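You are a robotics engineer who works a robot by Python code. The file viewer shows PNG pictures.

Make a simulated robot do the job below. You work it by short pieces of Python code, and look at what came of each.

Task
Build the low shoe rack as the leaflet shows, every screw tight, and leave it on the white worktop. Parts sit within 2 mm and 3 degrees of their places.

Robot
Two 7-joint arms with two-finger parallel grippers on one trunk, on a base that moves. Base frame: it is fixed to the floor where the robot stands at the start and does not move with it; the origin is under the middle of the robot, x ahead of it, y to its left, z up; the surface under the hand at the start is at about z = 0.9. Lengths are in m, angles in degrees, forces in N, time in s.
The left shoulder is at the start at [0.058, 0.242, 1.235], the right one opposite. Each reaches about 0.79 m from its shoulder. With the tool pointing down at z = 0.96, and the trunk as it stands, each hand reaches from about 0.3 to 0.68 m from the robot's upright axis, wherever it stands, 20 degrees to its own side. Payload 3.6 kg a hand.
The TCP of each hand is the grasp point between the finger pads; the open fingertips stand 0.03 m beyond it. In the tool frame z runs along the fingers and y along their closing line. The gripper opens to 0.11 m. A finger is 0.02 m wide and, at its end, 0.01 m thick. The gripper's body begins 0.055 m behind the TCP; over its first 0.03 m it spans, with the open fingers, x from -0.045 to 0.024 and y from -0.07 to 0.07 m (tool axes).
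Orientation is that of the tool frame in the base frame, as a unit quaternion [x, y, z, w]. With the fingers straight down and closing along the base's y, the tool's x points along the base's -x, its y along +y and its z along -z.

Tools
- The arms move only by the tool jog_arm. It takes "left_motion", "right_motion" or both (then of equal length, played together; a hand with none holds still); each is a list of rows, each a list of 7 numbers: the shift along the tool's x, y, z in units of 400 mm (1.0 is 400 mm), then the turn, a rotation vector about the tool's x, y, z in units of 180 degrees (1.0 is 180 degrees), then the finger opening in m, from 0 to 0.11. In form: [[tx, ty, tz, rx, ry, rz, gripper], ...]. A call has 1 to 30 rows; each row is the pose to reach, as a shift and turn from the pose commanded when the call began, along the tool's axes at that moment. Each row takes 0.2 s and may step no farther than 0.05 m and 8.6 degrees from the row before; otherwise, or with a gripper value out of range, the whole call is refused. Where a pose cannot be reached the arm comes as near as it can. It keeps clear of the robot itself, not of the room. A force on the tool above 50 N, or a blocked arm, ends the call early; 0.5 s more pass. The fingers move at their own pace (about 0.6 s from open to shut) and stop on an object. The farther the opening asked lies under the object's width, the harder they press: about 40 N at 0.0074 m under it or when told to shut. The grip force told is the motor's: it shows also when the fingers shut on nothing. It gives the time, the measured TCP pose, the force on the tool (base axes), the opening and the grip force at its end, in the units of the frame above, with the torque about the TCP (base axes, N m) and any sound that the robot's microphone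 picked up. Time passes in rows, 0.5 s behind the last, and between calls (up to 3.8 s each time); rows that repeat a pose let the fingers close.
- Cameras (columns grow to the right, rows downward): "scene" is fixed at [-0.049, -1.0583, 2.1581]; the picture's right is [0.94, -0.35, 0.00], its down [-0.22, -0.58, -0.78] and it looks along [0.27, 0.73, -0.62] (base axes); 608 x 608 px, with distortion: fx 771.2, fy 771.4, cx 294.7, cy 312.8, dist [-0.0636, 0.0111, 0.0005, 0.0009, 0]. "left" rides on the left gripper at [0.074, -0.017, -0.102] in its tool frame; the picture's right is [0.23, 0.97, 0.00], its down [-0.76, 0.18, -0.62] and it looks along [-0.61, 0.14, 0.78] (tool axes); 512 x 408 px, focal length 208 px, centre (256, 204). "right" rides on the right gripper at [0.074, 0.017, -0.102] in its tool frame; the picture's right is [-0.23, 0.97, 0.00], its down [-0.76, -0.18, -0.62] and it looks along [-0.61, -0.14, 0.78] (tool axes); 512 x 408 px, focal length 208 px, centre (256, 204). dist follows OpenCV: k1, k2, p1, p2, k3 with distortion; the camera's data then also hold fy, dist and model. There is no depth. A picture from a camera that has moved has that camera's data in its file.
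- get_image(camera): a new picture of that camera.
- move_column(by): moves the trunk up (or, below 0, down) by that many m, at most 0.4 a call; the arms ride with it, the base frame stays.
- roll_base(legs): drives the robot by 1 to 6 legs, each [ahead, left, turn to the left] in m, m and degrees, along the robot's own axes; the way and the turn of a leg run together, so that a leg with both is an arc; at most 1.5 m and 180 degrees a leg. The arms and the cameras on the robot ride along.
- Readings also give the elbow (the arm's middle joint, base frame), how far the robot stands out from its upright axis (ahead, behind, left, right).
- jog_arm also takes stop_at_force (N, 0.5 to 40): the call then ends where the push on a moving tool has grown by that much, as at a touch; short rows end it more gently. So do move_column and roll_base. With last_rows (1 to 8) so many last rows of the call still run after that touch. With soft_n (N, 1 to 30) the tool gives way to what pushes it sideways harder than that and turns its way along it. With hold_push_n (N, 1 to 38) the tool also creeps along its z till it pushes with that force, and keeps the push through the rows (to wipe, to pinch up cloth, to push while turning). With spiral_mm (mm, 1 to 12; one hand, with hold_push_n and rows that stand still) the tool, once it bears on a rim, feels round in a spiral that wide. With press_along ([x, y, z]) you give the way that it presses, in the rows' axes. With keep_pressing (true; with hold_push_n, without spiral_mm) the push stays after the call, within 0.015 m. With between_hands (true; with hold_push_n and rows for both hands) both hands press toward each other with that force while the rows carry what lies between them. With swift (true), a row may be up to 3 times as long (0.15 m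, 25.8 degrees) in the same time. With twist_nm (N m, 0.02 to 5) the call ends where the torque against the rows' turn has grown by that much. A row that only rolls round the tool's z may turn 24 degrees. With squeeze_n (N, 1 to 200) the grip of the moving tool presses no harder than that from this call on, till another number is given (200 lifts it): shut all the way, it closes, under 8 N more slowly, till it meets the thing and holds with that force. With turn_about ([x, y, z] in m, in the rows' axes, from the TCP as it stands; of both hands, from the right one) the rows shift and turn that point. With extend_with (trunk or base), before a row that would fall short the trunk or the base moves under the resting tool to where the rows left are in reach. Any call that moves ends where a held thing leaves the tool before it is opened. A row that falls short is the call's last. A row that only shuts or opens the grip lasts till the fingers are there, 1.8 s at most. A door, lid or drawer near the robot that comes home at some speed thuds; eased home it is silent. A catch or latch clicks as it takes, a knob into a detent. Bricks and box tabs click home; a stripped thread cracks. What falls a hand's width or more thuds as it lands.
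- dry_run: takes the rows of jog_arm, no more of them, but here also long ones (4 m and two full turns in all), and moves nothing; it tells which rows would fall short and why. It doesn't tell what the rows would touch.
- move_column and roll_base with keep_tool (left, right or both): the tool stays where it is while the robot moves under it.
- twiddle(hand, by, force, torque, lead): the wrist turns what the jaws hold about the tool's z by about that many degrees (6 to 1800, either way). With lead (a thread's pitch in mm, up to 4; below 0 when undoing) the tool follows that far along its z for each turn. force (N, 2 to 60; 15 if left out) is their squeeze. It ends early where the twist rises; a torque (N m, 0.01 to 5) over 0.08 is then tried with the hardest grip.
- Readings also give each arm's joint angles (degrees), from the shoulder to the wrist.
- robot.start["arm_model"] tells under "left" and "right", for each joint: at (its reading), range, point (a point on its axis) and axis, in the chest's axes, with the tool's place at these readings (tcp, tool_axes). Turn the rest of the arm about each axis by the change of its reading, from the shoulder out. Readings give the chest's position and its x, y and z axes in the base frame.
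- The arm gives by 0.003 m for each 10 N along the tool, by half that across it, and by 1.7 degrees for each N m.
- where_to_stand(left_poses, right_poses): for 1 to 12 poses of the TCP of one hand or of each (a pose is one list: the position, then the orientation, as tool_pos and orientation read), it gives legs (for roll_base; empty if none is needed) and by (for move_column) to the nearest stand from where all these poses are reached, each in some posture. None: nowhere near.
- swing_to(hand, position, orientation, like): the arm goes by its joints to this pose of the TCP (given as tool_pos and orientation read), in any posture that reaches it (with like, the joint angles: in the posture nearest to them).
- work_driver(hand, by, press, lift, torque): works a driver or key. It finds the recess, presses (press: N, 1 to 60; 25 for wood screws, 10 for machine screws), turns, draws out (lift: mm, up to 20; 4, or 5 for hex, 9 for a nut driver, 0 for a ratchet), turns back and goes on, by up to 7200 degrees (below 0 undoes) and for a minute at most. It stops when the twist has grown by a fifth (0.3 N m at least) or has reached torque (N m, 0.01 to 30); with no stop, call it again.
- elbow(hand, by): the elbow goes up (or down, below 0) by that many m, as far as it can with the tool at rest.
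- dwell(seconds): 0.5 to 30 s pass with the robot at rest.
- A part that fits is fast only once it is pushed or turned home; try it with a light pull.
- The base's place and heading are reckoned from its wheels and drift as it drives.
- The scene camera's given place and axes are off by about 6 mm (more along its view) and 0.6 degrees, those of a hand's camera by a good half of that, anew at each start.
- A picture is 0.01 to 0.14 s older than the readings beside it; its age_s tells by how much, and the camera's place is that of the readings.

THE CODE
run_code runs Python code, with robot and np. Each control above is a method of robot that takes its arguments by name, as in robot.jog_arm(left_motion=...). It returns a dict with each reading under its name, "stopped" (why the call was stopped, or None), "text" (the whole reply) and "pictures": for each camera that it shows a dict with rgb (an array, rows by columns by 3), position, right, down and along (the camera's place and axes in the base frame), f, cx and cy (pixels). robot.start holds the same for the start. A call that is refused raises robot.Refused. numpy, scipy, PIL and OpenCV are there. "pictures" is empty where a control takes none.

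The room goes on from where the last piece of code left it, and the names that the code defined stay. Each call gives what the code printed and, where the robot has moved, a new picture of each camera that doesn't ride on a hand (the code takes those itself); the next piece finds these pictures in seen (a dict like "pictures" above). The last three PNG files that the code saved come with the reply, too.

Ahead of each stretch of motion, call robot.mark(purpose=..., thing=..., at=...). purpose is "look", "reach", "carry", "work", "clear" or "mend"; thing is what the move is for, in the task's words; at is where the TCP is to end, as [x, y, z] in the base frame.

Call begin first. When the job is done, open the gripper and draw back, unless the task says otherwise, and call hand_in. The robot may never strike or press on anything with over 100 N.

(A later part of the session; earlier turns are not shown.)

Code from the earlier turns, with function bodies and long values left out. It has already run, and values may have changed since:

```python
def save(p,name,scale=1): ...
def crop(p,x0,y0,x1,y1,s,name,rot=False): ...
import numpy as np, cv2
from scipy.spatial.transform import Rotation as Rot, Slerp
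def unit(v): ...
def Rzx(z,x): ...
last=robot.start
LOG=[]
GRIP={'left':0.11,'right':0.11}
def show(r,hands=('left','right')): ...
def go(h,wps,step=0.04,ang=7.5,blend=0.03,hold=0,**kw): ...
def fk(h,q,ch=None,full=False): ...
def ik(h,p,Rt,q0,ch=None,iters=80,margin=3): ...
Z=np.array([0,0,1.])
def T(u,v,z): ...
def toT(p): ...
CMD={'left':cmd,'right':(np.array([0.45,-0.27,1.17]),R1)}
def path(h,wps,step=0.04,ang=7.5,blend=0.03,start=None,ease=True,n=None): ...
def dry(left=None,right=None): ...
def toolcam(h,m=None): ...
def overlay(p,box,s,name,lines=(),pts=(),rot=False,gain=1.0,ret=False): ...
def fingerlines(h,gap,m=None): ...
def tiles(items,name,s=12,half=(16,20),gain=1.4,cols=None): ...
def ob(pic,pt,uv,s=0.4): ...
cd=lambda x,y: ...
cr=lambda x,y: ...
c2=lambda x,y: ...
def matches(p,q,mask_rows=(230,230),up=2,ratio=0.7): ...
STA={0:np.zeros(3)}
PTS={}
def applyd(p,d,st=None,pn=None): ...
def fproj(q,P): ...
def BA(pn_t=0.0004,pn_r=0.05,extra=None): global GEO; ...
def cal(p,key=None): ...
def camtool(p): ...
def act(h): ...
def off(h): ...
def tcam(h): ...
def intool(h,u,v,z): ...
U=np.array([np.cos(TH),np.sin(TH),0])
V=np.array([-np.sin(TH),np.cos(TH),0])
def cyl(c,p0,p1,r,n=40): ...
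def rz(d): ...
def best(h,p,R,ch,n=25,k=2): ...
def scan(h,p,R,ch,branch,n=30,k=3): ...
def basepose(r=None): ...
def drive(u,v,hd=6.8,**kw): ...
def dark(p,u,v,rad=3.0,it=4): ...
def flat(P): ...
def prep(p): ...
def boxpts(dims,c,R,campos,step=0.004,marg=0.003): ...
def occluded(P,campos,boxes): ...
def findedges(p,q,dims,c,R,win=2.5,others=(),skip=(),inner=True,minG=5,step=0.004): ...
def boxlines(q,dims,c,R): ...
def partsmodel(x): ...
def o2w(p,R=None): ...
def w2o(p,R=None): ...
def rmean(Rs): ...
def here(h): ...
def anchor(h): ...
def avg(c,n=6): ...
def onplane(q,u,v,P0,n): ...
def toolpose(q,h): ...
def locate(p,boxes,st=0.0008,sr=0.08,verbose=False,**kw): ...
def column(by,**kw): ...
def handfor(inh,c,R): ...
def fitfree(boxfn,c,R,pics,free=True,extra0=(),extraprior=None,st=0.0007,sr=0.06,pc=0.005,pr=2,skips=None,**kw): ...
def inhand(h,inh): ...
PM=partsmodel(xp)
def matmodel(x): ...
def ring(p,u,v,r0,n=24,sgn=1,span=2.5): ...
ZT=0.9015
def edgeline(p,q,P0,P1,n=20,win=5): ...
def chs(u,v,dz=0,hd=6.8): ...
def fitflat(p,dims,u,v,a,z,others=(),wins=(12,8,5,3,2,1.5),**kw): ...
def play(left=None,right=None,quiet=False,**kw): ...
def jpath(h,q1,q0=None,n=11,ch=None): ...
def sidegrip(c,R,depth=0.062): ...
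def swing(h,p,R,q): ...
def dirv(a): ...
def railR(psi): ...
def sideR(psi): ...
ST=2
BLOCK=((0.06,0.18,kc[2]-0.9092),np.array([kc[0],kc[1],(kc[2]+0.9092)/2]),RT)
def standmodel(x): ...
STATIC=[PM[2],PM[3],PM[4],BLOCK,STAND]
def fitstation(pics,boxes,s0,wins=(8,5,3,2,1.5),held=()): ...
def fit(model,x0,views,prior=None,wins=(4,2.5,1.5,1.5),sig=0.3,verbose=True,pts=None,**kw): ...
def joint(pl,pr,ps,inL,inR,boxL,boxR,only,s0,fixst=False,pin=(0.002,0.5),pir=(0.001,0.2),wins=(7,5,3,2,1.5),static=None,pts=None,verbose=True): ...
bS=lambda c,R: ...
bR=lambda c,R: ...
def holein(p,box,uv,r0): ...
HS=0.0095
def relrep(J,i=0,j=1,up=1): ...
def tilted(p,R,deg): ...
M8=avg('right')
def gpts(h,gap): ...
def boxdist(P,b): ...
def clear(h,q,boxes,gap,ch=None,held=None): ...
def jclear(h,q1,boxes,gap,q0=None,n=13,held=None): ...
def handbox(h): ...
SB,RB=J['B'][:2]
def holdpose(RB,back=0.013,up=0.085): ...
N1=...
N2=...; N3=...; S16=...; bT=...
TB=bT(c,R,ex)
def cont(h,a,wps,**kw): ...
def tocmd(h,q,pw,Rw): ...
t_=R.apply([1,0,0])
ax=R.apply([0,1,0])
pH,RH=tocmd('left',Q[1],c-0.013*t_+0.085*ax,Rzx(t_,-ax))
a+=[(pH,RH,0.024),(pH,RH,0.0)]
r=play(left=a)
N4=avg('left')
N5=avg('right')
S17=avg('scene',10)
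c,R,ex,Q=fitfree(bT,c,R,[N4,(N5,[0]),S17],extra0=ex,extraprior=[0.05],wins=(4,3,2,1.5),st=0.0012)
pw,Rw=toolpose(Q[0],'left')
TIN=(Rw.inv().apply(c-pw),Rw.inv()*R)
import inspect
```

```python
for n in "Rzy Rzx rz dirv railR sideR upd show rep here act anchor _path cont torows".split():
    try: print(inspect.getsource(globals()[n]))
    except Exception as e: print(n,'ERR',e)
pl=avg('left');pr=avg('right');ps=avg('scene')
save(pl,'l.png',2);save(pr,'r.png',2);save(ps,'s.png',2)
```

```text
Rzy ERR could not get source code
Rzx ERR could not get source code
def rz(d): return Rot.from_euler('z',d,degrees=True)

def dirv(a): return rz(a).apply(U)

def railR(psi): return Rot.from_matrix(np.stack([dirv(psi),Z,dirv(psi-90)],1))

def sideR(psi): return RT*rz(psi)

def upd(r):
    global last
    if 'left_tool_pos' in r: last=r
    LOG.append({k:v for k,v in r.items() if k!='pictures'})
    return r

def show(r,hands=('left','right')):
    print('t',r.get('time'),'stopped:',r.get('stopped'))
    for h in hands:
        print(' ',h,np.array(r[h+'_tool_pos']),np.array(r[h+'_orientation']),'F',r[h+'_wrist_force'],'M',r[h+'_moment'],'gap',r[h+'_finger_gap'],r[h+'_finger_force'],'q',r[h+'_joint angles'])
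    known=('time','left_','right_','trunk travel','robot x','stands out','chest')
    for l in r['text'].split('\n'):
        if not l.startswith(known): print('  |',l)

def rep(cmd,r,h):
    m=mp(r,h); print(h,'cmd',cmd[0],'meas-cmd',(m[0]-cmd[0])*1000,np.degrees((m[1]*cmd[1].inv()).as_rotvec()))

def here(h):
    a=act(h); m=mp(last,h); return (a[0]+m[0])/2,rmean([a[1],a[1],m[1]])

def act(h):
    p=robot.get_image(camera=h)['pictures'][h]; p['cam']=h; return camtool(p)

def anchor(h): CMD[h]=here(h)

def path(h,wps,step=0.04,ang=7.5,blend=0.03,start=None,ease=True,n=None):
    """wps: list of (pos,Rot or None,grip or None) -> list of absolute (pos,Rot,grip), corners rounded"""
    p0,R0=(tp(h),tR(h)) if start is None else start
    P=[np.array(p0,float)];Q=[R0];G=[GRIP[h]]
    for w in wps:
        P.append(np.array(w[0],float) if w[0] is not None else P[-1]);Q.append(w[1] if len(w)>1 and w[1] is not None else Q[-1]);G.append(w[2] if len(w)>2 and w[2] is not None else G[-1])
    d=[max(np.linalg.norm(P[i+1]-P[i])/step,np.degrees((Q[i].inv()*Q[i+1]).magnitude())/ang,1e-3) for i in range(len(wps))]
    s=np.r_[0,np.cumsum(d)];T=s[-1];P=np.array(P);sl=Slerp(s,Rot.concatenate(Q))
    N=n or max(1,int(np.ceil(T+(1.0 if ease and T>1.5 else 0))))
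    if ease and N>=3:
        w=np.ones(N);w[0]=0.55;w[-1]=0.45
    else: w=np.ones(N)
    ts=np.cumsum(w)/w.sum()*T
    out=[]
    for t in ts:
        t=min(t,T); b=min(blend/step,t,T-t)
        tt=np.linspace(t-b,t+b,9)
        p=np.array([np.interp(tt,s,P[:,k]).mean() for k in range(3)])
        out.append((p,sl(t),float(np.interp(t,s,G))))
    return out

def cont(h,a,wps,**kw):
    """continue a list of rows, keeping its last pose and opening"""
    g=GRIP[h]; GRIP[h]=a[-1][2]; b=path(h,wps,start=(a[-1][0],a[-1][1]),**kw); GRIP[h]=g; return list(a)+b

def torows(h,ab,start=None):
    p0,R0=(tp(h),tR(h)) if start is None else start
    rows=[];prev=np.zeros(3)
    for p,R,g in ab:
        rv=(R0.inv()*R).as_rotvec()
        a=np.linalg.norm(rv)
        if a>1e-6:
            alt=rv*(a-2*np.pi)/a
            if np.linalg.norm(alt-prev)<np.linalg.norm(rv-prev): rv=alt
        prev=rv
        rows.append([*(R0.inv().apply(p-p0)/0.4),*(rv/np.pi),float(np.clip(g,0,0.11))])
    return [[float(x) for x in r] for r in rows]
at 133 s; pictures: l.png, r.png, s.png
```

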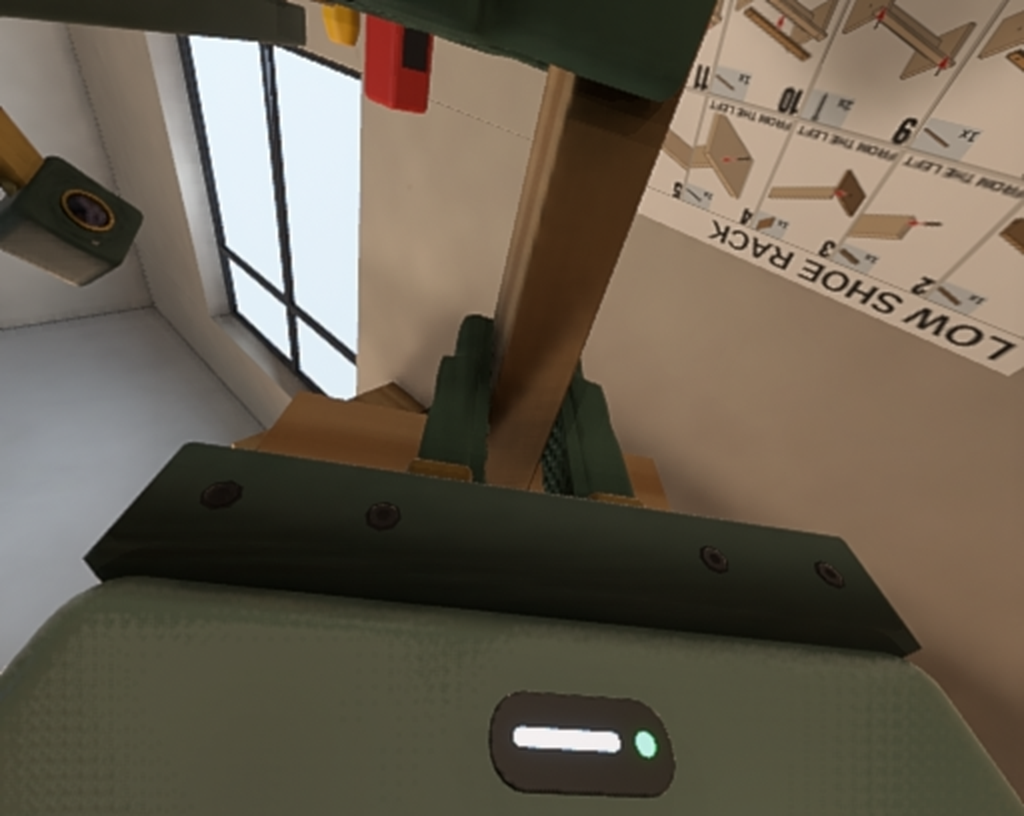

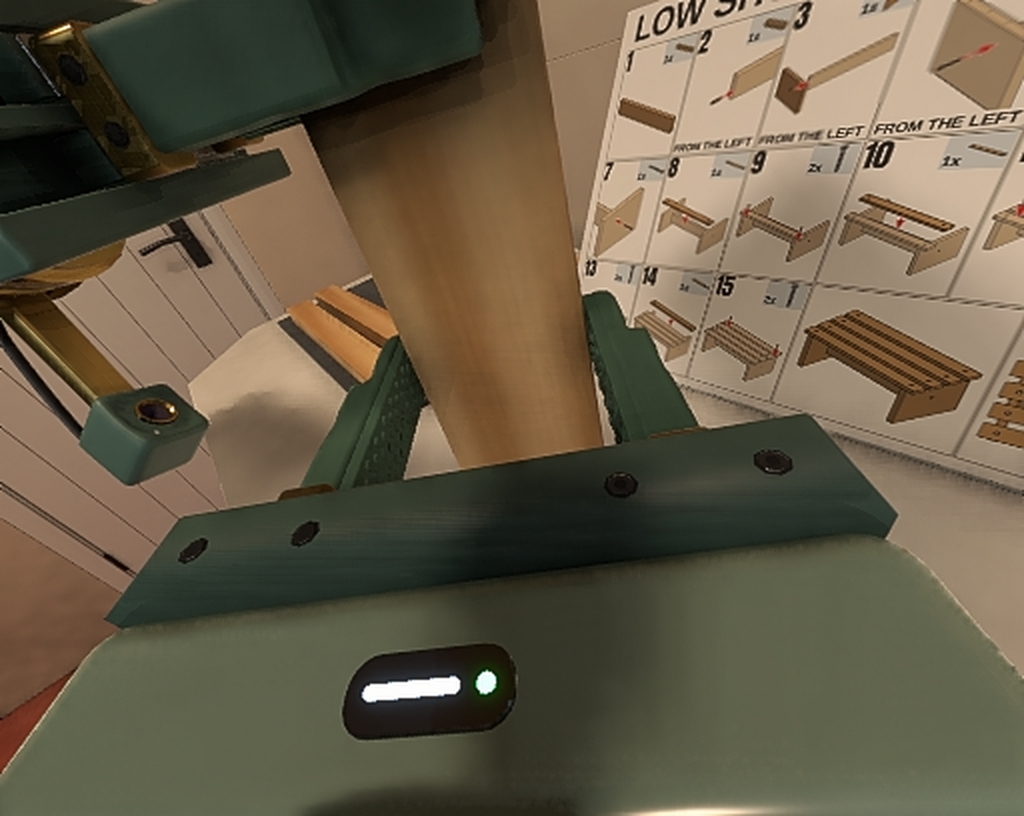

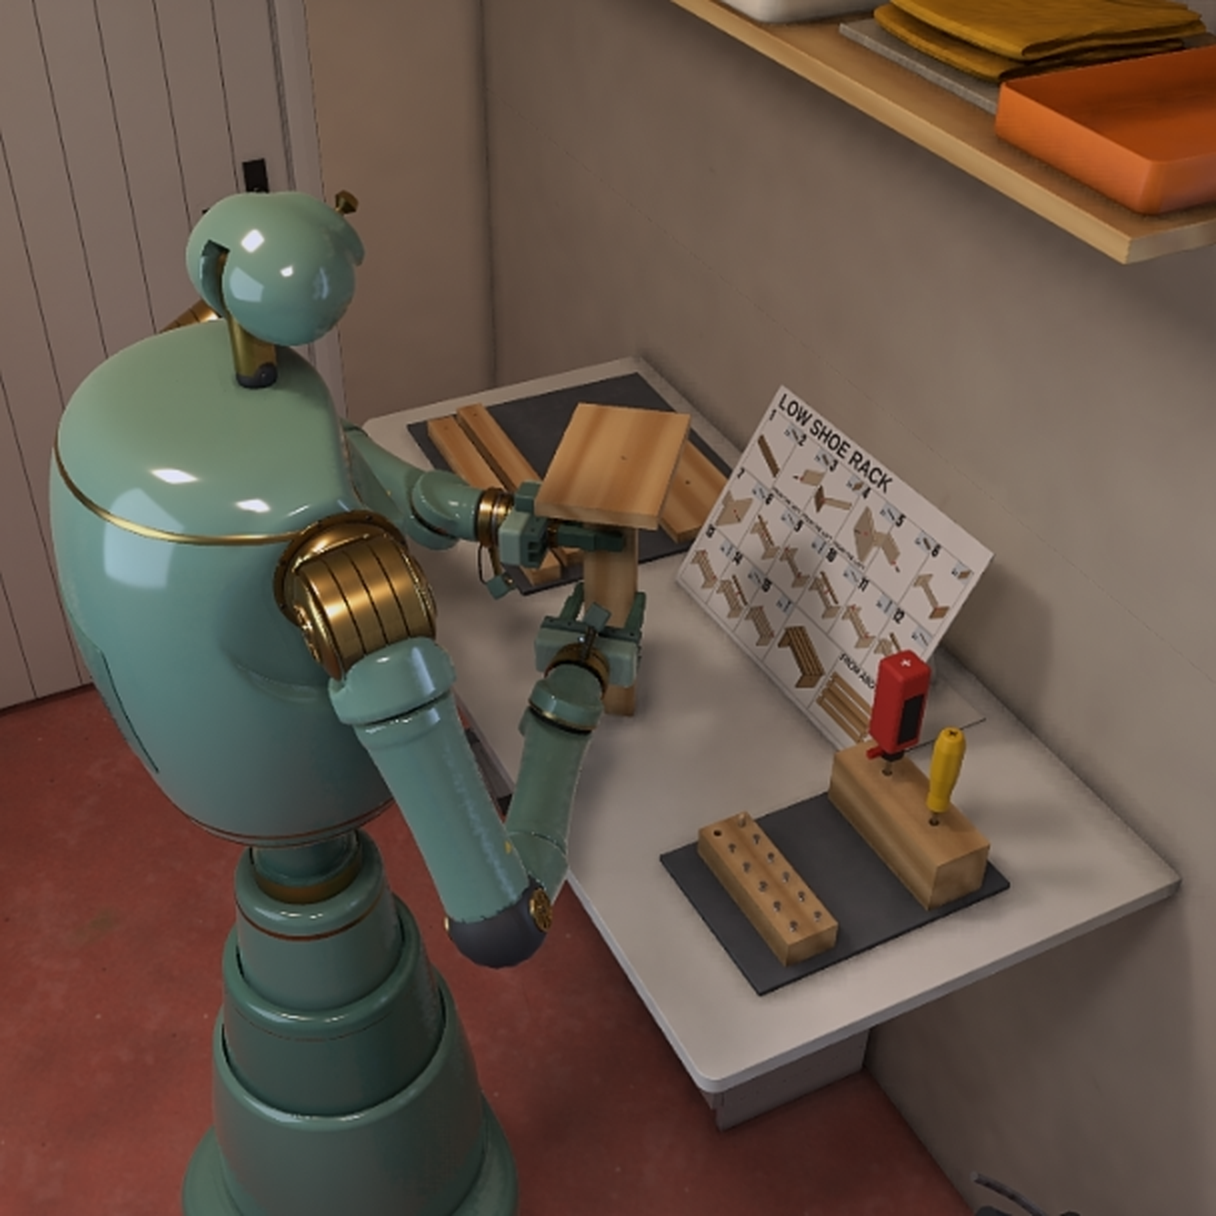

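```python
show(last)
c,R,ex,Q=fitfree(bT,c,R,[(pl,[0,1]),(pr,[0]),(ps,[0,1])],extra0=ex,extraprior=[0.05],wins=(3,2,1.5))
ax=R.apply([0,1,0]); t=R.apply([1,0,0]); print('axis',np.degrees(toT(ax)[:2]),'psi',np.degrees(np.arctan2(toT(t)[1],toT(t)[0])),'twist',np.degrees(ex),toT(c))
foot=c-0.1715*ax; print('foot',toT(foot))
cl,Rl=inhand('left',TIN); print('by left',toT(cl),np.degrees(toT(Rl.apply([0,1,0]))[:2]),np.degrees(np.arctan2(*toT(Rl.apply([1,0,0]))[1::-1])))
psi=-41.2
Rp=railR(psi); cp=np.r_[foot[:2],ZT+0.1715]
Bp=bT(cp,Rp,ex); _,cs_,Rs=Bp[1]
tt=dirv(psi); nn=dirv(psi+90)
Rn=Rzx(dirv(psi+90+20),Z)
corner=np.array([0,-0.010,0.030])
pn=cs_+tt*(0.065+0.010)-0.088*nn-Rn.apply(corner)
pn_o,Rn_o=w2o(pn,Rn)
p0,R0=CMD['right']
a=[(p0,R0,0.085)]*2
a=cont('right',a,[(p0-0.055*nn,None,0.085),(p0-0.095*nn+0.07*tt+0.05*Z,None,0.05),(pn_o+0.02*tt-0.01*nn-0.04*Z,Rn_o,0.0),(pn_o,Rn_o,0.0)])
print(len(a)); dry(right=a)
q=last['right_joint angles']
for p_,R_,g in a:
    q,e=ik('right',p_,R_,q); print(np.round(toT(o2w(p_)),3),g,np.round(q),round(e,4),np.round(clear('right',q,Bp+handbox('left'),g),3))
```

```text
t 132.6 stopped: None
  left [0.4527 0.2628 1.1599] [ 0.203  0.672 -0.219  0.677] F [-1.1, 0.3, 2.4] M [0.01, 0.04, 0.0] gap 0.0176 40.0 q [30.4, 41.6, -70.4, 128.8, -31.5, -41.0, 92.0]
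  right [0.4499 0.2335 1.0726] [ 0.625  0.326  0.628 -0.328] F [1.1, -0.5, 3.5] M [0.06, -0.06, -0.03] gap 0.06 39.9 q [9.1, 29.2, -51.9, 112.1, -46.4, -7.9, -106.4]
  | left joints allow a turn about the tool's z of: [330.0, -200.0]
  view 0 box 0 e4:13:-0.01 e5:2:+1.22 e7:19:-0.00
  view 0 box 1 e0:10:+0.02 e2:8:+0.17 e6:14:+0.11
  view 1 box 0 e5:23:-0.05 e7:22:+0.10
  view 2 box 0 e1:9:-0.19 e5:13:-0.30 e10:4:+0.10
  view 2 box 1 e0:19:+0.09 e1:30:+0.02 e3:32:-0.10 e5:44:-0.00 e6:14:+0.20 e10:4:-0.00 e11:1:+0.91
 shift(uvz) [-0.2768  0.0949  0.0576] rot [-0.0049  0.0235  0.0897] extra [0.0248] sd [0.56 0.53 0.76] [0.08 0.09 0.19]
   pn [-0.06  0.82 -0.08] [-0.025  0.007  0.01 ]
   pn [ 0.21 -0.85  0.02] [-0.011 -0.017 -0.007]
   pn [-1.25  0.23  0.49] [0.011 0.006 0.006]
axis [0.0472 1.2073] psi -40.95621025631267 twist [1.4226] [0.4852 0.1902 1.0731]
foot [0.4851 0.1866 0.9016]
by left [0.4851 0.1894 1.0733] [0.0103 1.194 ] -41.07649076087823
11
every row is in reach
[0.467 0.171 1.071] 0.085 [   9.   29.  -52.  112.  -46.   -8. -106.] 0.0 [0.01  0.083 0.042 0.044 0.061]
[0.467 0.171 1.071] 0.085 [   9.   29.  -52.  112.  -46.   -8. -106.] 0.0 [0.01  0.083 0.042 0.044 0.061]
[0.454 0.155 1.071] 0.085 [   5.   31.  -49.  115.  -48.   -6. -107.] 0.0001 [0.012 0.089 0.051 0.045 0.069]
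[0.438 0.126 1.076] 0.08340176545273839 [  -1.   35.  -44.  119.  -49.   -3. -106.] 0.0 [0.038 0.101 0.052 0.062 0.064]
[0.443 0.095 1.093] 0.06927949693660375 [  -1.   41.  -41.  122.  -47.   -2. -104.] 0.0001 [0.057 0.105 0.064 0.097 0.049]
[0.454 0.066 1.114] 0.0551572284204691 [  -0.   47.  -37.  125.  -44.   -1. -102.] 0.0001 [0.072 0.109 0.092 0.135 0.04 ]
[0.466 0.045 1.141] 0.03900811319524149 [  5.  53. -36. 125. -41.   5. -99.] 0.0002 [0.084 0.093 0.121 0.167 0.052]
[0.479 0.032 1.173] 0.02169303425534825 [ 13.  58. -37. 123. -40.  16. -97.] 0.0002 [0.095 0.061 0.145 0.197 0.072]
[0.489 0.022 1.206] 0.004377955315455019 [ 22.  61. -38. 119. -40.  27. -95.] 0.0001 [0.106 0.034 0.165 0.226 0.092]
[0.49  0.028 1.238] 0.0 [ 29.  63. -41. 122. -41.  27. -88.] 0.0001 [0.101 0.015 0.164 0.238 0.102]
[0.486 0.036 1.253] 0.0 [ 33.  64. -43. 124. -42.  24. -84.] 0.0001 [0.093 0.008 0.159 0.239 0.105]
at 133 s; pictures: scene
```

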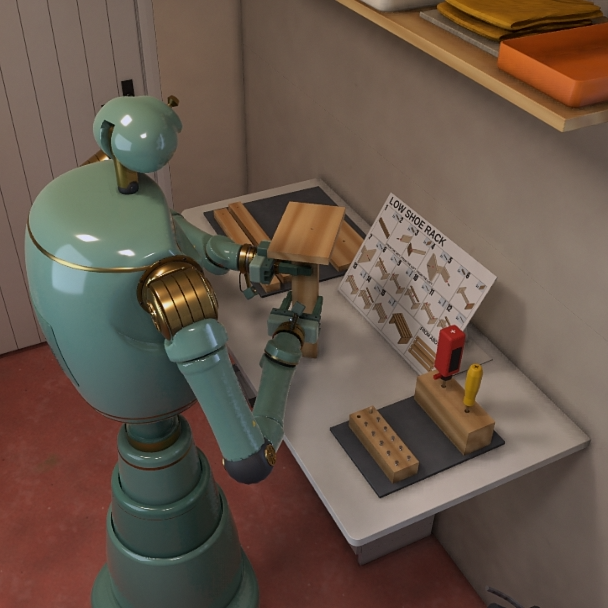

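```python
robot.mark(purpose='mend',thing='first side (square it on the rail)',at=[float(x) for x in pn_o])
axm=unit(ax+Rl.apply([0,1,0]))
D=Rot.from_rotvec(np.cross(axm,Z)); fo=w2o(foot)
pL,RL=CMD['left']; pL2=fo+D.apply(pL-fo)-0.0010*Z; RL2=D*RL
al=[(pL,RL,0.0)]*3
al=cont('left',al,[(pL2,RL2,0.0)],n=5)
r=play(left=al,right=a)
pl=avg('left');pr=avg('right');ps=avg('scene')
c,R,ex,Q=fitfree(bT,cp,Rp,[(pl,[0,1]),(pr,[0,1]),(ps,[0,1])],extra0=ex,extraprior=[0.05],wins=(5,3,2,1.5))
def trep():
    ax=R.apply([0,1,0]); t=R.apply([1,0,0]); print('axis',np.degrees(toT(ax)[:2]),'psi',np.degrees(np.arctan2(toT(t)[1],toT(t)[0])),'twist',np.degrees(ex),toT(c))
    cl,Rl=inhand('left',TIN); print('by left',toT(cl),np.degrees(toT(Rl.apply([0,1,0]))[:2]),np.degrees(np.arctan2(*toT(Rl.apply([1,0,0]))[1::-1])))
trep()
overlay(pr,(0,0,512,408),2,'r.png',lines=[l for b in bT(c,R,ex) for l in boxlines(Q[1],*b)])
```

```text
t 135.9 stopped: None
  left [0.4508 0.2569 1.1586] [ 0.211  0.674 -0.209  0.676] F [-0.6, 1.0, 2.0] M [0.12, -0.05, 0.01] gap 0.0176 40.2 q [31.3, 40.6, -71.5, 128.9, -29.6, -42.8, 89.7]
  right [0.4807 0.1018 1.2537] [ 0.559  0.432  0.559 -0.434] F [-0.9, -0.8, -0.7] M [0.0, 0.0, -0.01] gap 0.0 31.0 q [31.3, 64.1, -41.9, 124.9, -42.7, 23.8, -82.3]
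  | left joints allow a turn about the tool's z of: [330.0, -200.0]
  | right joints allow a turn about the tool's z of: [350.0, -110.0]
left cmd [0.4525 0.2571 1.1579] meas-cmd [-1.7416 -0.2121  0.6776] [ 0.1916 -0.0584  0.1221]
right cmd [0.4836 0.1015 1.2535] meas-cmd [-2.9449  0.3316  0.2   ] [ 0.1281  0.0993 -0.0478]
  view 0 box 0 e4:16:-0.03 e5:6:+1.13 e7:22:+0.00
  view 0 box 1 e0:9:-0.03 e2:8:+0.04 e6:11:+0.05
  view 1 box 1 e0:5:-0.11 e1:32:-0.35 e3:31:-0.00 e5:45:+0.16 e6:33:+0.06 e7:52:-0.10 e8:4:-0.05 e10:1:+0.35 e11:3:+0.17
  view 2 box 0 e1:15:-0.01 e5:57:-0.09 e10:4:+0.05
  view 2 box 1 e0:11:+0.13 e1:27:-0.05 e3:32:-0.16 e5:42:-0.06 e6:4:+0.33 e10:4:+0.24 e11:2:+0.92
 shift(uvz) [-1.8167 -0.9006 -0.3383] rot [ 0.1857 -0.2442  0.2043] extra [0.0278] sd [0.6  0.54 0.54] [0.06 0.07 0.17]
   pn [-0.94 -0.05  0.23] [-0.004 -0.022 -0.014]
   pn [ 1.18  0.13 -0.27] [-0.039 -0.029 -0.039]
   pn [-1.67 -0.5   0.39] [0.009 0.009 0.009]
axis [-0.2439 -0.1861] psi -40.99590050423798 twist [1.5902] [0.4833 0.1857 1.0727]
by left [0.4836 0.1858 1.0722] [-0.3087 -0.1956] -40.99540556633278
at 136 s; pictures: scene, r.png
```

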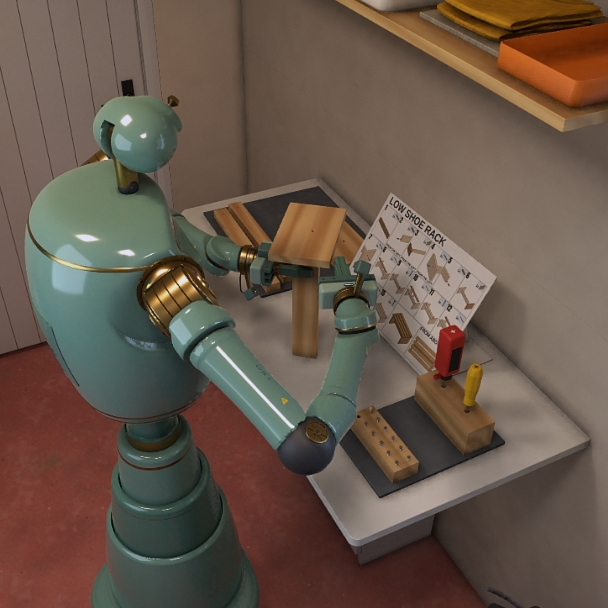

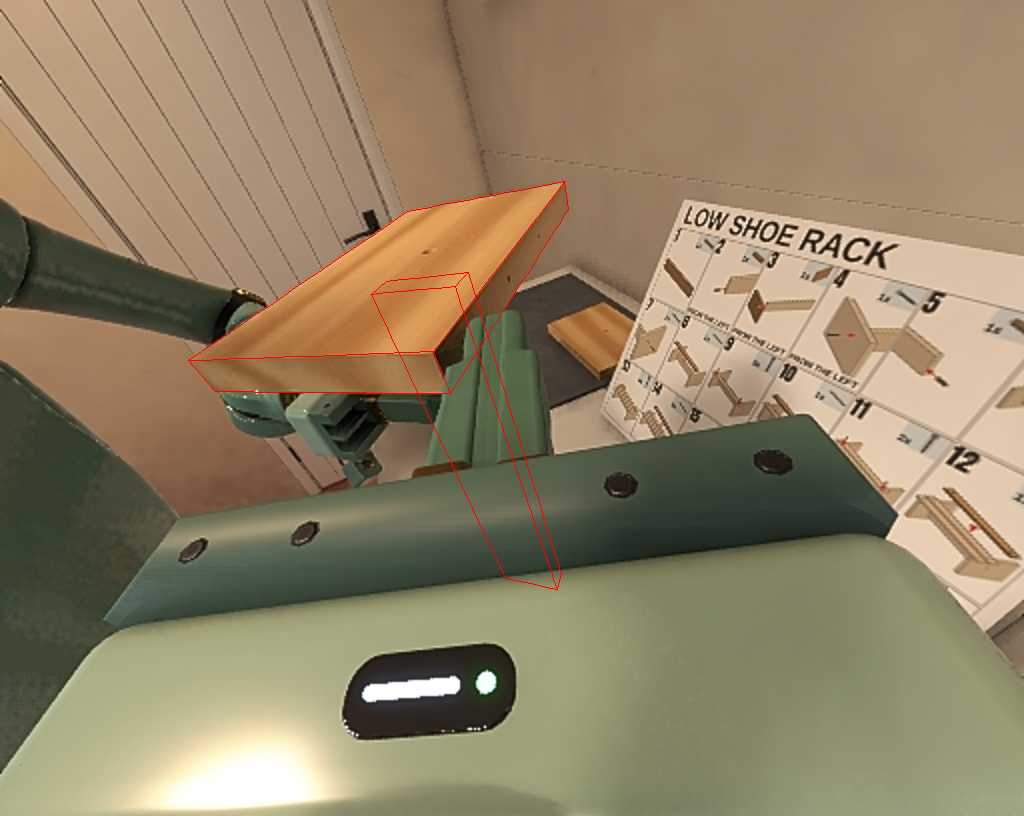

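```python
_,cs_,Rs=bT(c,R,ex)[1]
pt,Rt_=toolpose(Q[1],'right')
for k in ([0.01,-0.01,0.03],[-0.01,-0.01,0.03],[0,-0.018,0.0]): print(k,Rs.inv().apply(pt+Rt_.apply(k)-cs_))
pp=[cs_+Rs.apply([0.065,y,0]) for y in (-0.085,-0.028,0.028,0.085)]+[cs_+Rs.apply([HS,0,0.009])]
uv=fproj(Q[1],np.array(pp)); print(uv)
overlay(pr,(190,80,300,205),8,'r.png',pts=list(uv)+list(fproj(Q[1],pt+Rt_.apply([[0.01,-0.01,0.03],[-0.01,-0.01,0.03],[0.01,0.01,0.03],[0.01,-0.018,0.0]]))),gain=1.5)
for u_,v_ in uv[1:3]:
    d=dark(pr,u_,v_,2.5); print(d,Rs.inv().apply(onplane(Q[1],*d,cs_+Rs.apply([0.065,0,0]),Rs.apply([1,0,0]))-cs_))
```

```text
[0.01, -0.01, 0.03] [ 0.0715 -0.089   0.0114]
[-0.01, -0.01, 0.03] [ 0.0715 -0.089  -0.0086]
[0, -0.018, 0.0] [ 0.0732 -0.12    0.0015]
[[232.053  171.2008]
 [254.6453 138.9172]
 [269.4837 117.7137]
 [280.2977 102.2608]
 [214.7229 125.3865]]
(np.float64(254.49721869929104), np.float64(139.51011080417626)) [ 0.065  -0.0287 -0.0003]
(np.float64(269.5), np.float64(118.32122894071038)) [ 0.065   0.0276 -0.0006]
at 136 s; pictures: r.png
```

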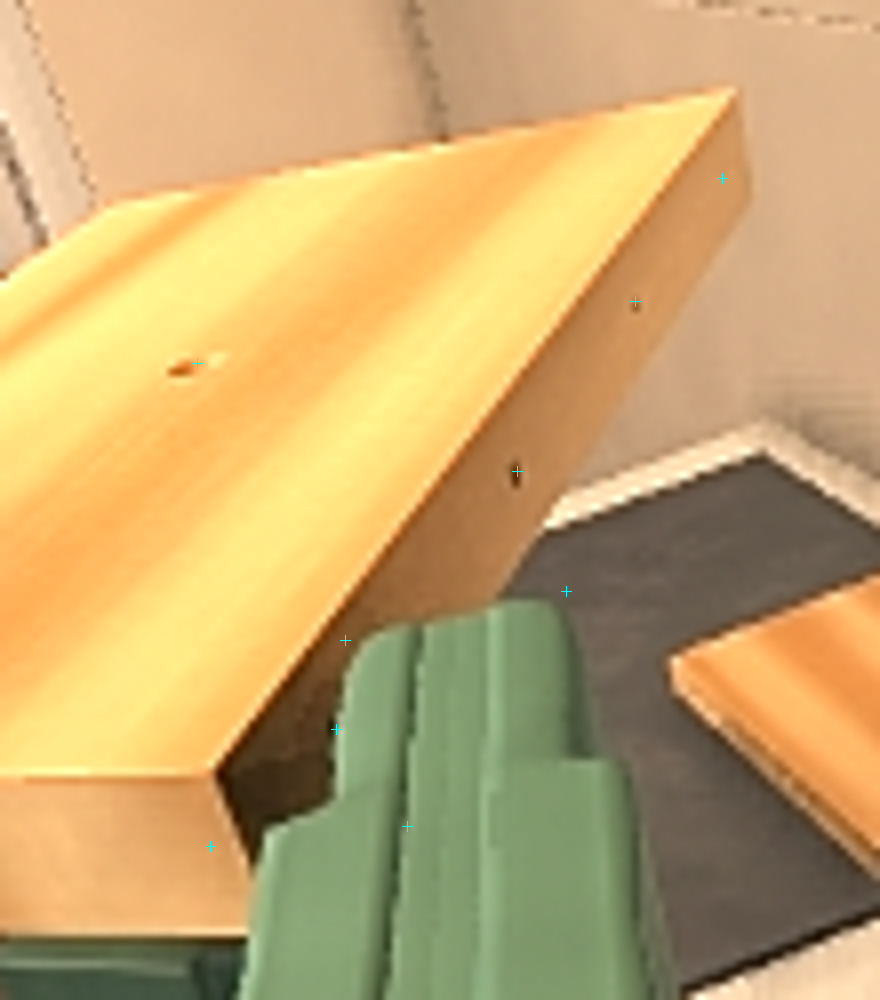

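```python
tt=Rs.apply([1,0,0]); p0,R0=CMD['right']
robot.mark(purpose='mend',thing='first side (square it on the rail)',at=[float(x) for x in p0-0.0085*tt])
r=go('right',[(p0-0.0085*tt,None,0.0)],step=0.004)
pl=avg('left');pr=avg('right');ps=avg('scene')
c,R,ex,Q=fitfree(bT,c,R,[(pl,[0,1]),(pr,[0,1]),(ps,[0,1])],extra0=ex,extraprior=[0.05],wins=(5,3,2,1.5))
trep(); _,cs_,Rs=bT(c,R,ex)[1]
pt,Rt_=toolpose(Q[1],'right')
print(Rs.inv().apply(pt+Rt_.apply([0.01,-0.01,0.03])-cs_))
overlay(pr,(190,80,320,205),8,'r.png',lines=[l for b in bT(c,R,ex)[1:] for l in boxlines(Q[1],*b)],gain=1.2)
```

```text
t 137.0 stopped: None
  right [0.474  0.1064 1.2542] [ 0.558  0.431  0.561 -0.434] F [0.4, -0.8, 0.7] M [0.0, 0.0, 0.01] gap 0.0 30.9 q [31.2, 64.2, -42.8, 126.2, -43.1, 22.0, -81.5]
  | right joints allow a turn about the tool's z of: [350.0, -110.0]
right cmd [0.4765 0.106  1.2535] meas-cmd [-2.4845  0.3513  0.7104] [ 0.341  -0.0432 -0.1614]
  view 0 box 0 e4:16:-0.02 e5:7:+1.00 e7:21:+0.02
  view 0 box 1 e0:7:+0.04 e2:8:-0.22 e6:11:-0.07
  view 1 box 1 e0:4:-0.01 e1:32:-0.43 e3:32:+0.07 e5:46:+0.13 e6:36:+0.06 e7:46:-0.05 e8:4:-0.03 e11:3:-0.02
  view 2 box 0 e1:15:-0.05 e5:57:-0.08 e10:4:+0.04
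  view 2 box 1 e0:10:+0.15 e1:28:+0.01 e3:32:-0.21 e5:42:-0.05 e6:5:+0.25 e11:2:+0.98
 shift(uvz) [ 0.9832 -0.273   1.0277] rot [ 0.0295 -0.0362 -0.1348] extra [0.03] sd [0.6  0.53 0.55] [0.06 0.07 0.17]
   pn [-0.32 -0.1   0.87] [-0.009 -0.019 -0.003]
   pn [ 0.39  0.14 -1.  ] [-0.068 -0.011 -0.013]
   pn [-0.78 -0.28  0.89] [0.014 0.003 0.004]
axis [-0.2806 -0.2149] psi -41.13070477901523 twist [1.7184] [0.4842 0.1855 1.0737]
by left [0.4835 0.1858 1.0722] [-0.3151 -0.18  ] -41.05809485079022
[ 0.0643 -0.0883  0.0108]
at 137 s; pictures: scene, r.png
```

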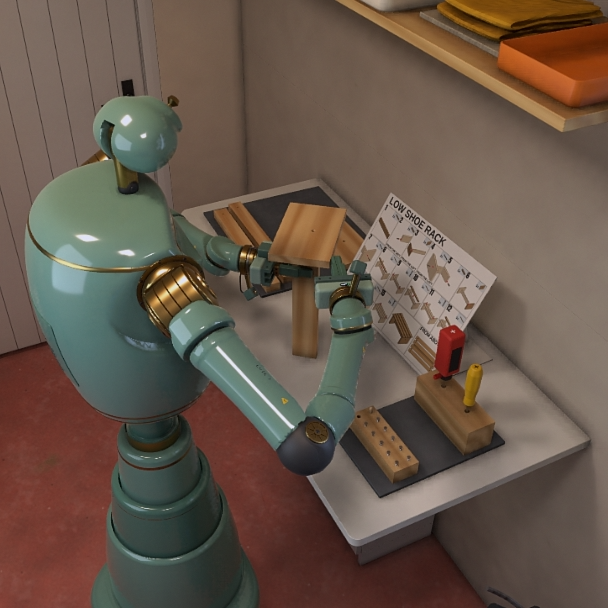

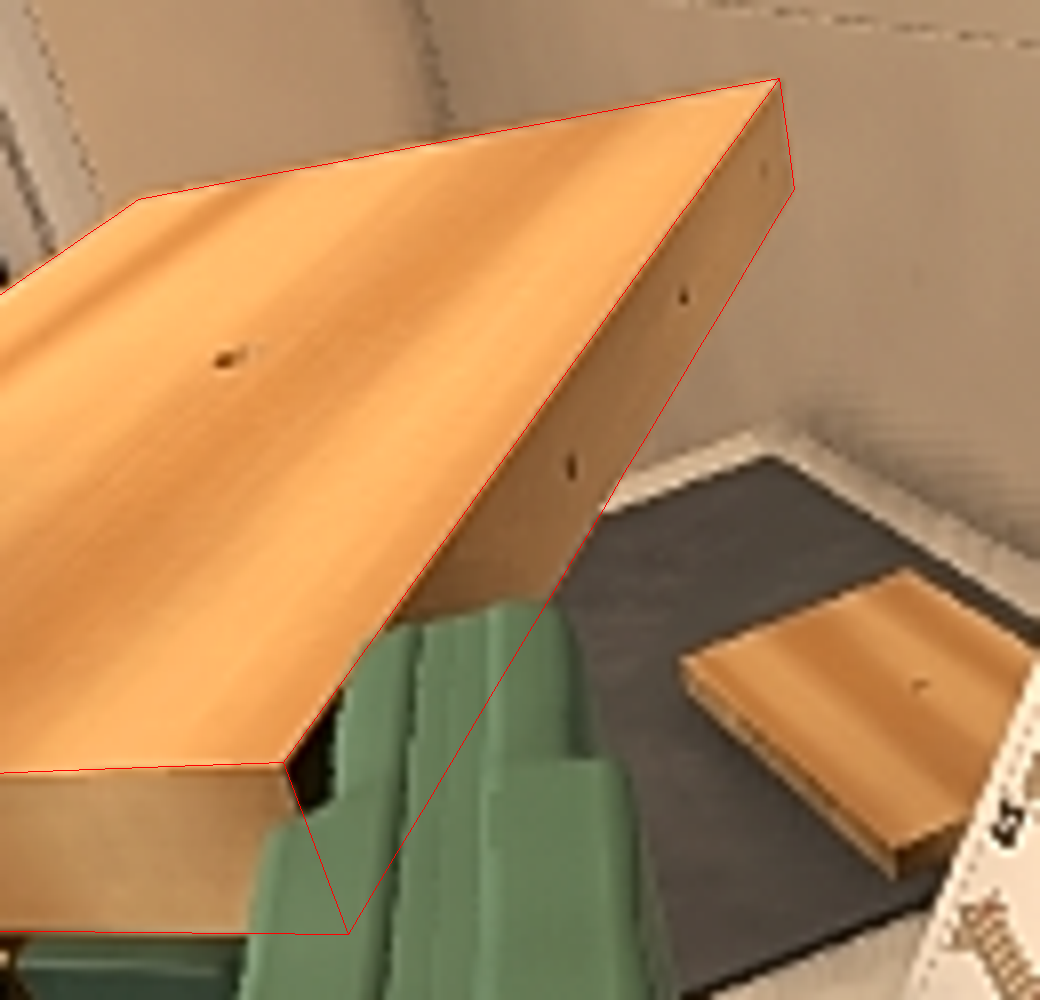

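```python
p0,R0=CMD['right']
r=go('right',[(p0-0.0028*tt,None,0.0)],step=0.002); show(last,['left'])
pl=avg('left');pr=avg('right');ps=avg('scene')
c,R,ex,Q=fitfree(bT,c,R,[(pl,[0,1]),(pr,[0,1]),(ps,[0,1])],extra0=[0.01],extraprior=[0.05],wins=(5,3,2,1.5))
trep(); _,cs_,Rs=bT(c,R,ex)[1]
pt,Rt_=toolpose(Q[1],'right')
print(Rs.inv().apply(pt+Rt_.apply([0.01,-0.01,0.03])-cs_))
```

```text
t 137.6 stopped: None
  right [0.4749 0.1076 1.2543] [ 0.558  0.432  0.561 -0.434] F [1.8, -3.8, 1.8] M [0.0, 0.0, -0.06] gap 0.0 31.2 q [31.2, 64.2, -43.0, 126.6, -43.2, 21.3, -81.2]
  | right joints allow a turn about the tool's z of: [350.0, -110.0]
right cmd [0.4741 0.1076 1.2535] meas-cmd [0.7742 0.0425 0.8139] [ 0.2769 -0.0928 -0.0974]
t 137.6 stopped: None
  left [0.4517 0.2583 1.1595] [ 0.211  0.672 -0.212  0.677] F [-1.8, 4.3, 2.6] M [0.31, 0.28, -0.07] gap 0.0176 40.4 q [31.1, 40.8, -71.3, 128.8, -30.3, -42.2, 90.1]
  | right joints allow a turn about the tool's z of: [350.0, -110.0]
  view 0 box 0 e4:17:-0.02 e5:4:+1.07 e7:22:+0.03
  view 0 box 1 e0:7:-0.03 e2:8:+0.39 e6:11:-0.06
  view 1 box 1 e0:4:+0.02 e1:31:-0.36 e3:32:-0.05 e5:46:+0.08 e6:35:-0.03 e7:46:-0.17 e8:4:+0.37 e11:3:-0.05
  view 2 box 0 e1:15:-0.07 e5:57:-0.28 e10:4:+0.03
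  view 2 box 1 e0:10:+0.15 e1:27:+0.10 e3:32:-0.11 e5:42:-0.10 e6:16:+0.23 e11:4:+1.33
 shift(uvz) [-1.3769  0.5197 -0.9077] rot [-0.1666 -0.0938  0.0784] extra [0.0234] sd [0.61 0.54 0.55] [0.06 0.07 0.18]
   pn [-0.34 -0.7  -0.04] [-0.019  0.009 -0.008]
   pn [0.57 0.74 0.05] [-0.005 -0.029 -0.016]
   pn [-1.65 -0.42  0.07] [0.011 0.008 0.006]
axis [-0.3742 -0.0488] psi -41.05213293135563 twist [1.3433] [0.4829 0.186  1.0728]
by left [0.484  0.1866 1.073 ] [-0.5305  0.0365] -41.1936352499684
[ 0.0637 -0.0878  0.0102]
at 138 s; pictures: scene
```

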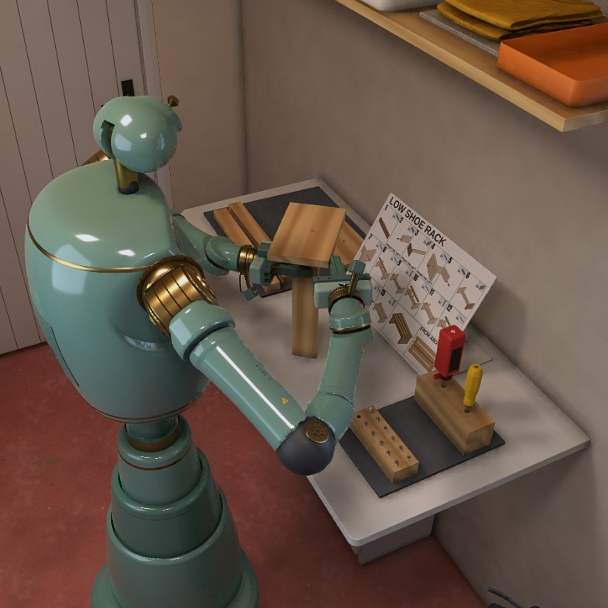

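```python
p0,R0=CMD['right']; nn=Rs.apply([0,1,0])
r=go('right',[(p0-0.0015*tt-0.0038*nn,None,0.0)],step=0.003); show(last,['left'])
def meas(e0=0.01):
    global pl,pr,ps,c,R,ex,Q,cs_,Rs
    pl=avg('left');pr=avg('right');ps=avg('scene')
    c,R,ex,Q=fitfree(bT,c,R,[(pl,[0,1]),(pr,[0,1]),(ps,[0,1])],extra0=[e0],extraprior=[0.05],wins=(5,3,2,1.5))
    trep(); _,cs_,Rs=bT(c,R,ex)[1]
    cl,Rl=inhand('left',TIN); print('twist vs left grip',np.degrees(np.arctan2(*Rs.inv().apply(Rl.apply([1,0,0]))[1::-1]))*-1)
meas()
pt,Rt_=toolpose(Q[1],'right')
print(Rs.inv().apply(pt+Rt_.apply([0.01,-0.01,0.03])-cs_))
```

```text
t 138.5 stopped: None
  right [0.4694 0.1061 1.2537] [ 0.558  0.431  0.56  -0.434] F [1.1, -2.5, 1.0] M [0.01, 0.01, -0.03] gap 0.0 31.1 q [30.1, 64.8, -42.2, 127.4, -42.8, 21.2, -81.6]
  | right joints allow a turn about the tool's z of: [350.0, -110.0]
right cmd [0.4708 0.1052 1.2535] meas-cmd [-1.3978  0.9245  0.2341] [ 0.2915  0.0209 -0.1118]
t 138.5 stopped: None
  left [0.4519 0.2578 1.1595] [ 0.211  0.674 -0.211  0.676] F [-0.5, 2.4, 2.2] M [0.02, -0.06, -0.06] gap 0.0176 40.4 q [31.2, 40.7, -71.4, 128.9, -29.8, -42.4, 89.9]
  | right joints allow a turn about the tool's z of: [350.0, -110.0]
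  view 0 box 0 e4:17:-0.04 e5:2:+1.11 e7:21:+0.03
  view 0 box 1 e0:5:-0.02 e2:9:+0.01 e6:11:+0.22
  view 1 box 1 e0:5:-0.08 e1:31:-0.51 e3:32:+0.05 e5:46:+0.09 e6:34:+0.05 e7:47:-0.08 e8:4:-0.13 e10:1:+0.52 e11:4:+0.03
  view 2 box 0 e1:15:-0.03 e5:58:-0.20 e10:4:+0.02
  view 2 box 1 e0:11:+0.12 e1:30:+0.03 e3:32:-0.14 e5:43:-0.08 e6:29:+0.27 e11:4:+1.20
 shift(uvz) [ 0.6085 -0.8795  0.3605] rot [0.0809 0.1835 0.0787] extra [-0.0159] sd [0.61 0.53 0.54] [0.06 0.07 0.18]
   pn [-0.66  0.42  0.6 ] [-0.019 -0.024 -0.002]
   pn [ 0.77 -0.35 -0.65] [-0.051 -0.016 -0.021]
   pn [-1.   -0.5   0.37] [0.008 0.006 0.004]
axis [-0.1906 -0.13  ] psi -40.973311421617076 twist [-0.9132] [0.4835 0.1851 1.0731]
by left [0.4844 0.1854 1.0726] [-0.3411 -0.0497] -41.12907004176022
twist vs left grip -0.7580426486864961
[ 0.0638 -0.0879  0.0103]
at 138 s; pictures: scene
```

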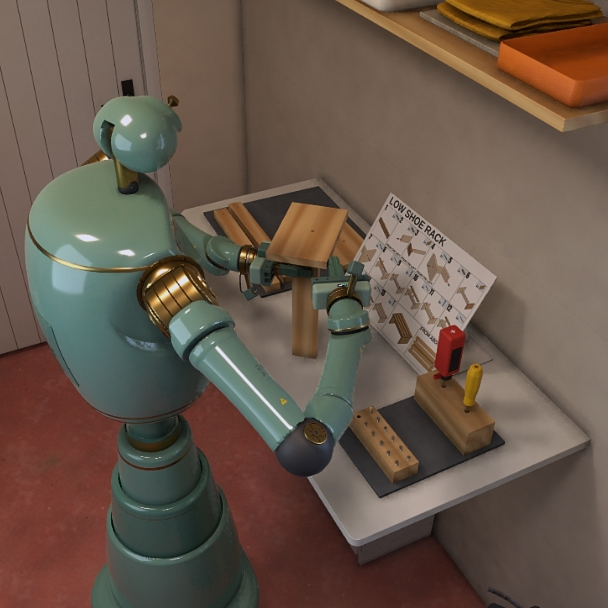

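```python
p0,R0=CMD['right']
r=go('right',[(p0+0.0006*tt+0.002*nn,None,0.0),(p0+0.006*tt+0.002*nn,None,0.0)],step=0.003,blend=0.0); show(last,['left'])
meas(-0.01)
```

```text
t 139.6 stopped: None
  right [0.4763 0.1042 1.2532] [ 0.558  0.432  0.56  -0.435] F [0.2, -0.3, 0.0] M [-0.01, -0.01, 0.04] gap 0.0 31.2 q [30.6, 64.2, -42.0, 126.0, -42.9, 22.6, -82.0]
  | right joints allow a turn about the tool's z of: [350.0, -110.0]
right cmd [0.4769 0.1036 1.2535] meas-cmd [-0.6387  0.5785 -0.283 ] [0.2913 0.0209 0.0163]
t 139.6 stopped: None
  left [0.4525 0.2568 1.1588] [ 0.211  0.674 -0.21   0.676] F [-0.9, 0.9, 1.6] M [0.06, -0.11, 0.02] gap 0.0176 40.3 q [31.2, 40.6, -71.4, 128.9, -29.7, -42.7, 89.8]
  | right joints allow a turn about the tool's z of: [350.0, -110.0]
  view 0 box 0 e4:17:+0.00 e5:2:+1.08 e7:21:+0.02
  view 0 box 1 e0:7:-0.00 e2:9:+0.11 e6:11:+0.21
  view 1 box 1 e0:5:+0.06 e1:31:-0.30 e3:32:-0.06 e5:43:+0.11 e6:35:+0.04 e7:52:-0.11 e8:3:-0.31 e10:1:+0.68 e11:3:+0.09
  view 2 box 0 e1:15:+0.01 e5:57:-0.16 e10:4:+0.05
  view 2 box 1 e0:11:+0.08 e1:29:-0.07 e3:32:-0.14 e5:43:+0.00 e6:32:+0.25 e11:4:+1.09
 shift(uvz) [0.1802 0.1283 0.0858] rot [0.0239 0.0497 0.1929] extra [-0.0167] sd [0.61 0.55 0.54] [0.06 0.07 0.18]
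   pn [-0.37  0.73  0.69] [-0.035 -0.015  0.009]
   pn [ 0.48 -0.68 -0.78] [-0.046 -0.029 -0.016]
   pn [-0.95 -0.45  0.66] [0.009 0.007 0.004]
axis [-0.1405 -0.1544] psi -40.78042450786917 twist [-0.9567] [0.4837 0.1852 1.0732]
by left [0.4846 0.1848 1.0723] [-0.3506 -0.1138] -41.00788563650257
twist vs left grip -0.7299059738738831
at 140 s; pictures: scene
```

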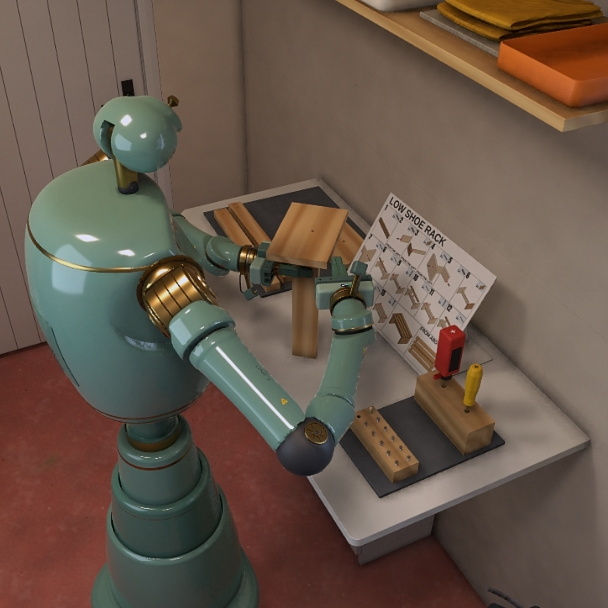

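```python
TPOSE=(c,R,ex)
q=last['right_joint angles']; x,Rm,pts,_=fk('right',q,None,True); print((pts-x)@Rm)
for nm,xd in (('+V',V),('+U',U),('-U',-U),('45',dirv(45)),('135',dirv(135))):
    for lab,P in (('driver',T(0.6665,-0.1215,1.08)),('above',T(0.6665,-0.1215,1.20)),('f1',T(0.472,-0.119,1.08)),('b5',T(0.502,-0.238,1.08)),('hole',T(0.495,0.175,1.43))):
        p_,R_=w2o(P,Rzx(-Z,xd)); print(nm,lab,'+',scan('right',p_,R_,None,1,n=14,k=1),'   -',scan('right',p_,R_,None,-1,n=14,k=1))
crop(ps,400,310,500,440,9,'s.png')
```

```text
[[ 0.1117 -0.3264 -0.1678]
 [ 0.1121 -0.3022 -0.2313]
 [ 0.0768 -0.2541 -0.3034]
 [-0.0109 -0.119  -0.4538]
 [-0.0155 -0.0636 -0.3746]
 [-0.      0.     -0.1901]
 [-0.     -0.     -0.1351]]
+V driver + 41 [  82   30  -91   52 -123   97  -98] el[ 0.4  -0.19  1.32]    - 15 [  61   -7   30   52   17 -131  119] el[ 0.4  -0.04  1.23]
+V above + 42 [  97   32  -95   56 -121  110 -102] el[ 0.4  -0.2   1.39]    - 10 [  75  -13   41   56   13 -149  124] el[ 0.42 -0.01  1.29]
+V f1 + 27 [  68   61  -78  114 -137  104  -70] el[ 0.28 -0.32  1.3 ]    - 3 [-52 144  19 114 117 -44 153] el[ 0.34 -0.24  1.49]
+V b5 + 29 [  59   68  -65   98 -135  103  -94] el[ 0.24 -0.34  1.3 ]    - 10 [-50 137   9  98 134 -45 121] el[ 0.32 -0.27  1.48]
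+V hole + 29 [129   6 -95  72 -99 125 -67] el[ 0.37 -0.07  1.55]    - NONE
+U driver + 31 [  78   30  -81   52 -133  102  -11] el[ 0.39 -0.19  1.3 ]    - 47 [  70   27  -60   52  100 -113 -124] el[ 0.39 -0.18  1.27]
+U above + 14 [  85   30  -69   56 -149  126  -22] el[ 0.4  -0.2   1.34]    - 38 [  92   32  -85   56  126 -116 -118] el[ 0.4  -0.2   1.37]
+U f1 + 17 [  55   59  -62  114 -146  114   12] el[ 0.27 -0.31  1.26]    - NONE
+U b5 + 30 [  61   68  -68   98 -134  102   -4] el[ 0.24 -0.34  1.3 ]    - 18 [  28   47  -13   98  110 -146 -106] el[ 0.24 -0.28  1.18]
+U hole + 13 [ 115    5  -73   72 -134  150   12] el[ 0.4  -0.06  1.5 ]    - 4 [ 156   -8 -141   72 -160  -99 -110] el[0.27 0.   1.63]
-U driver + 20 [ 59  -3  19  52 112 135 116] el[ 0.39 -0.06  1.22]    - 17 [  60   -5   24   52   25 -133   33] el[ 0.4  -0.05  1.22]
-U above + 11 [  84   30  -67   56 -152  127  157] el[ 0.4  -0.2   1.34]    - 10 [  75  -13   41   56   14 -150   35] el[ 0.42 -0.01  1.29]
-U f1 + 9 [  64   61  -74  114 -139  106 -162] el[ 0.28 -0.32  1.29]    - 4 [-53 143  20 114 116 -45  64] el[ 0.34 -0.24  1.49]
-U b5 + 7 [ 47 -13  50  98  67 157  54] el[ 0.35 -0.01  1.16]    - 13 [-53 130  18  98 126 -54  39] el[ 0.3  -0.3   1.46]
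-U hole + 14 [ 127    6  -93   72 -102  127 -157] el[ 0.37 -0.07  1.55]    - 4 [ 156   -9 -142   72 -159  -99   69] el[0.27 0.01 1.63]
45 driver + 37 [  81   30  -87   52 -126   99  -54] el[ 0.4  -0.19  1.31]    - 7 [  69  -16   57   52  -17 -117  146] el[0.41 0.   1.26]
45 above + 44 [ 100   31 -102   56 -113  106  -56] el[ 0.4 -0.2  1.4]    - 14 [  84   30  -66   56  118 -128 -157] el[ 0.4  -0.19  1.34]
45 f1 + 29 [  92   60 -108  114 -123   87  -16] el[ 0.29 -0.32  1.36]    - 8 [  29   41  -24  114  120 -156 -121] el[ 0.25 -0.26  1.16]
45 b5 + 38 [  93   69 -109   98 -117   86  -40] el[ 0.25 -0.34  1.36]    - 17 [  30   51  -18   98  109 -138 -154] el[ 0.24 -0.3   1.2 ]
45 hole + 27 [ 121    6  -83   72 -116  137  -25] el[ 0.39 -0.07  1.52]    - 3 [ 157  -10 -143   72 -158  -99 -157] el[0.27 0.01 1.63]
135 driver + 28 [  81   30  -88   52 -125   98 -143] el[ 0.4  -0.19  1.31]    - 42 [  64   23  -43   52   90 -122  101] el[ 0.39 -0.16  1.25]
135 above + 24 [  95   32  -92   56 -124  112 -148] el[ 0.4  -0.2   1.38]    - 9 [  75  -13   42   56   12 -148   78] el[ 0.42 -0.01  1.3 ]
135 f1 + 26 [  66   61  -77  114 -138  105 -116] el[ 0.28 -0.32  1.3 ]    - 4 [-53 142  21 114 116 -46 109] el[ 0.34 -0.24  1.49]
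135 b5 + 29 [  59   68  -66   98 -135  103 -139] el[ 0.24 -0.34  1.3 ]    - 7 [  50  -15   53   98   11 -149   45] el[ 0.36 -0.    1.17]
135 hole + 29 [ 129    6  -96   72  -97  124 -112] el[ 0.37 -0.07  1.55]    - NONE
at 140 s; pictures: s.png
```

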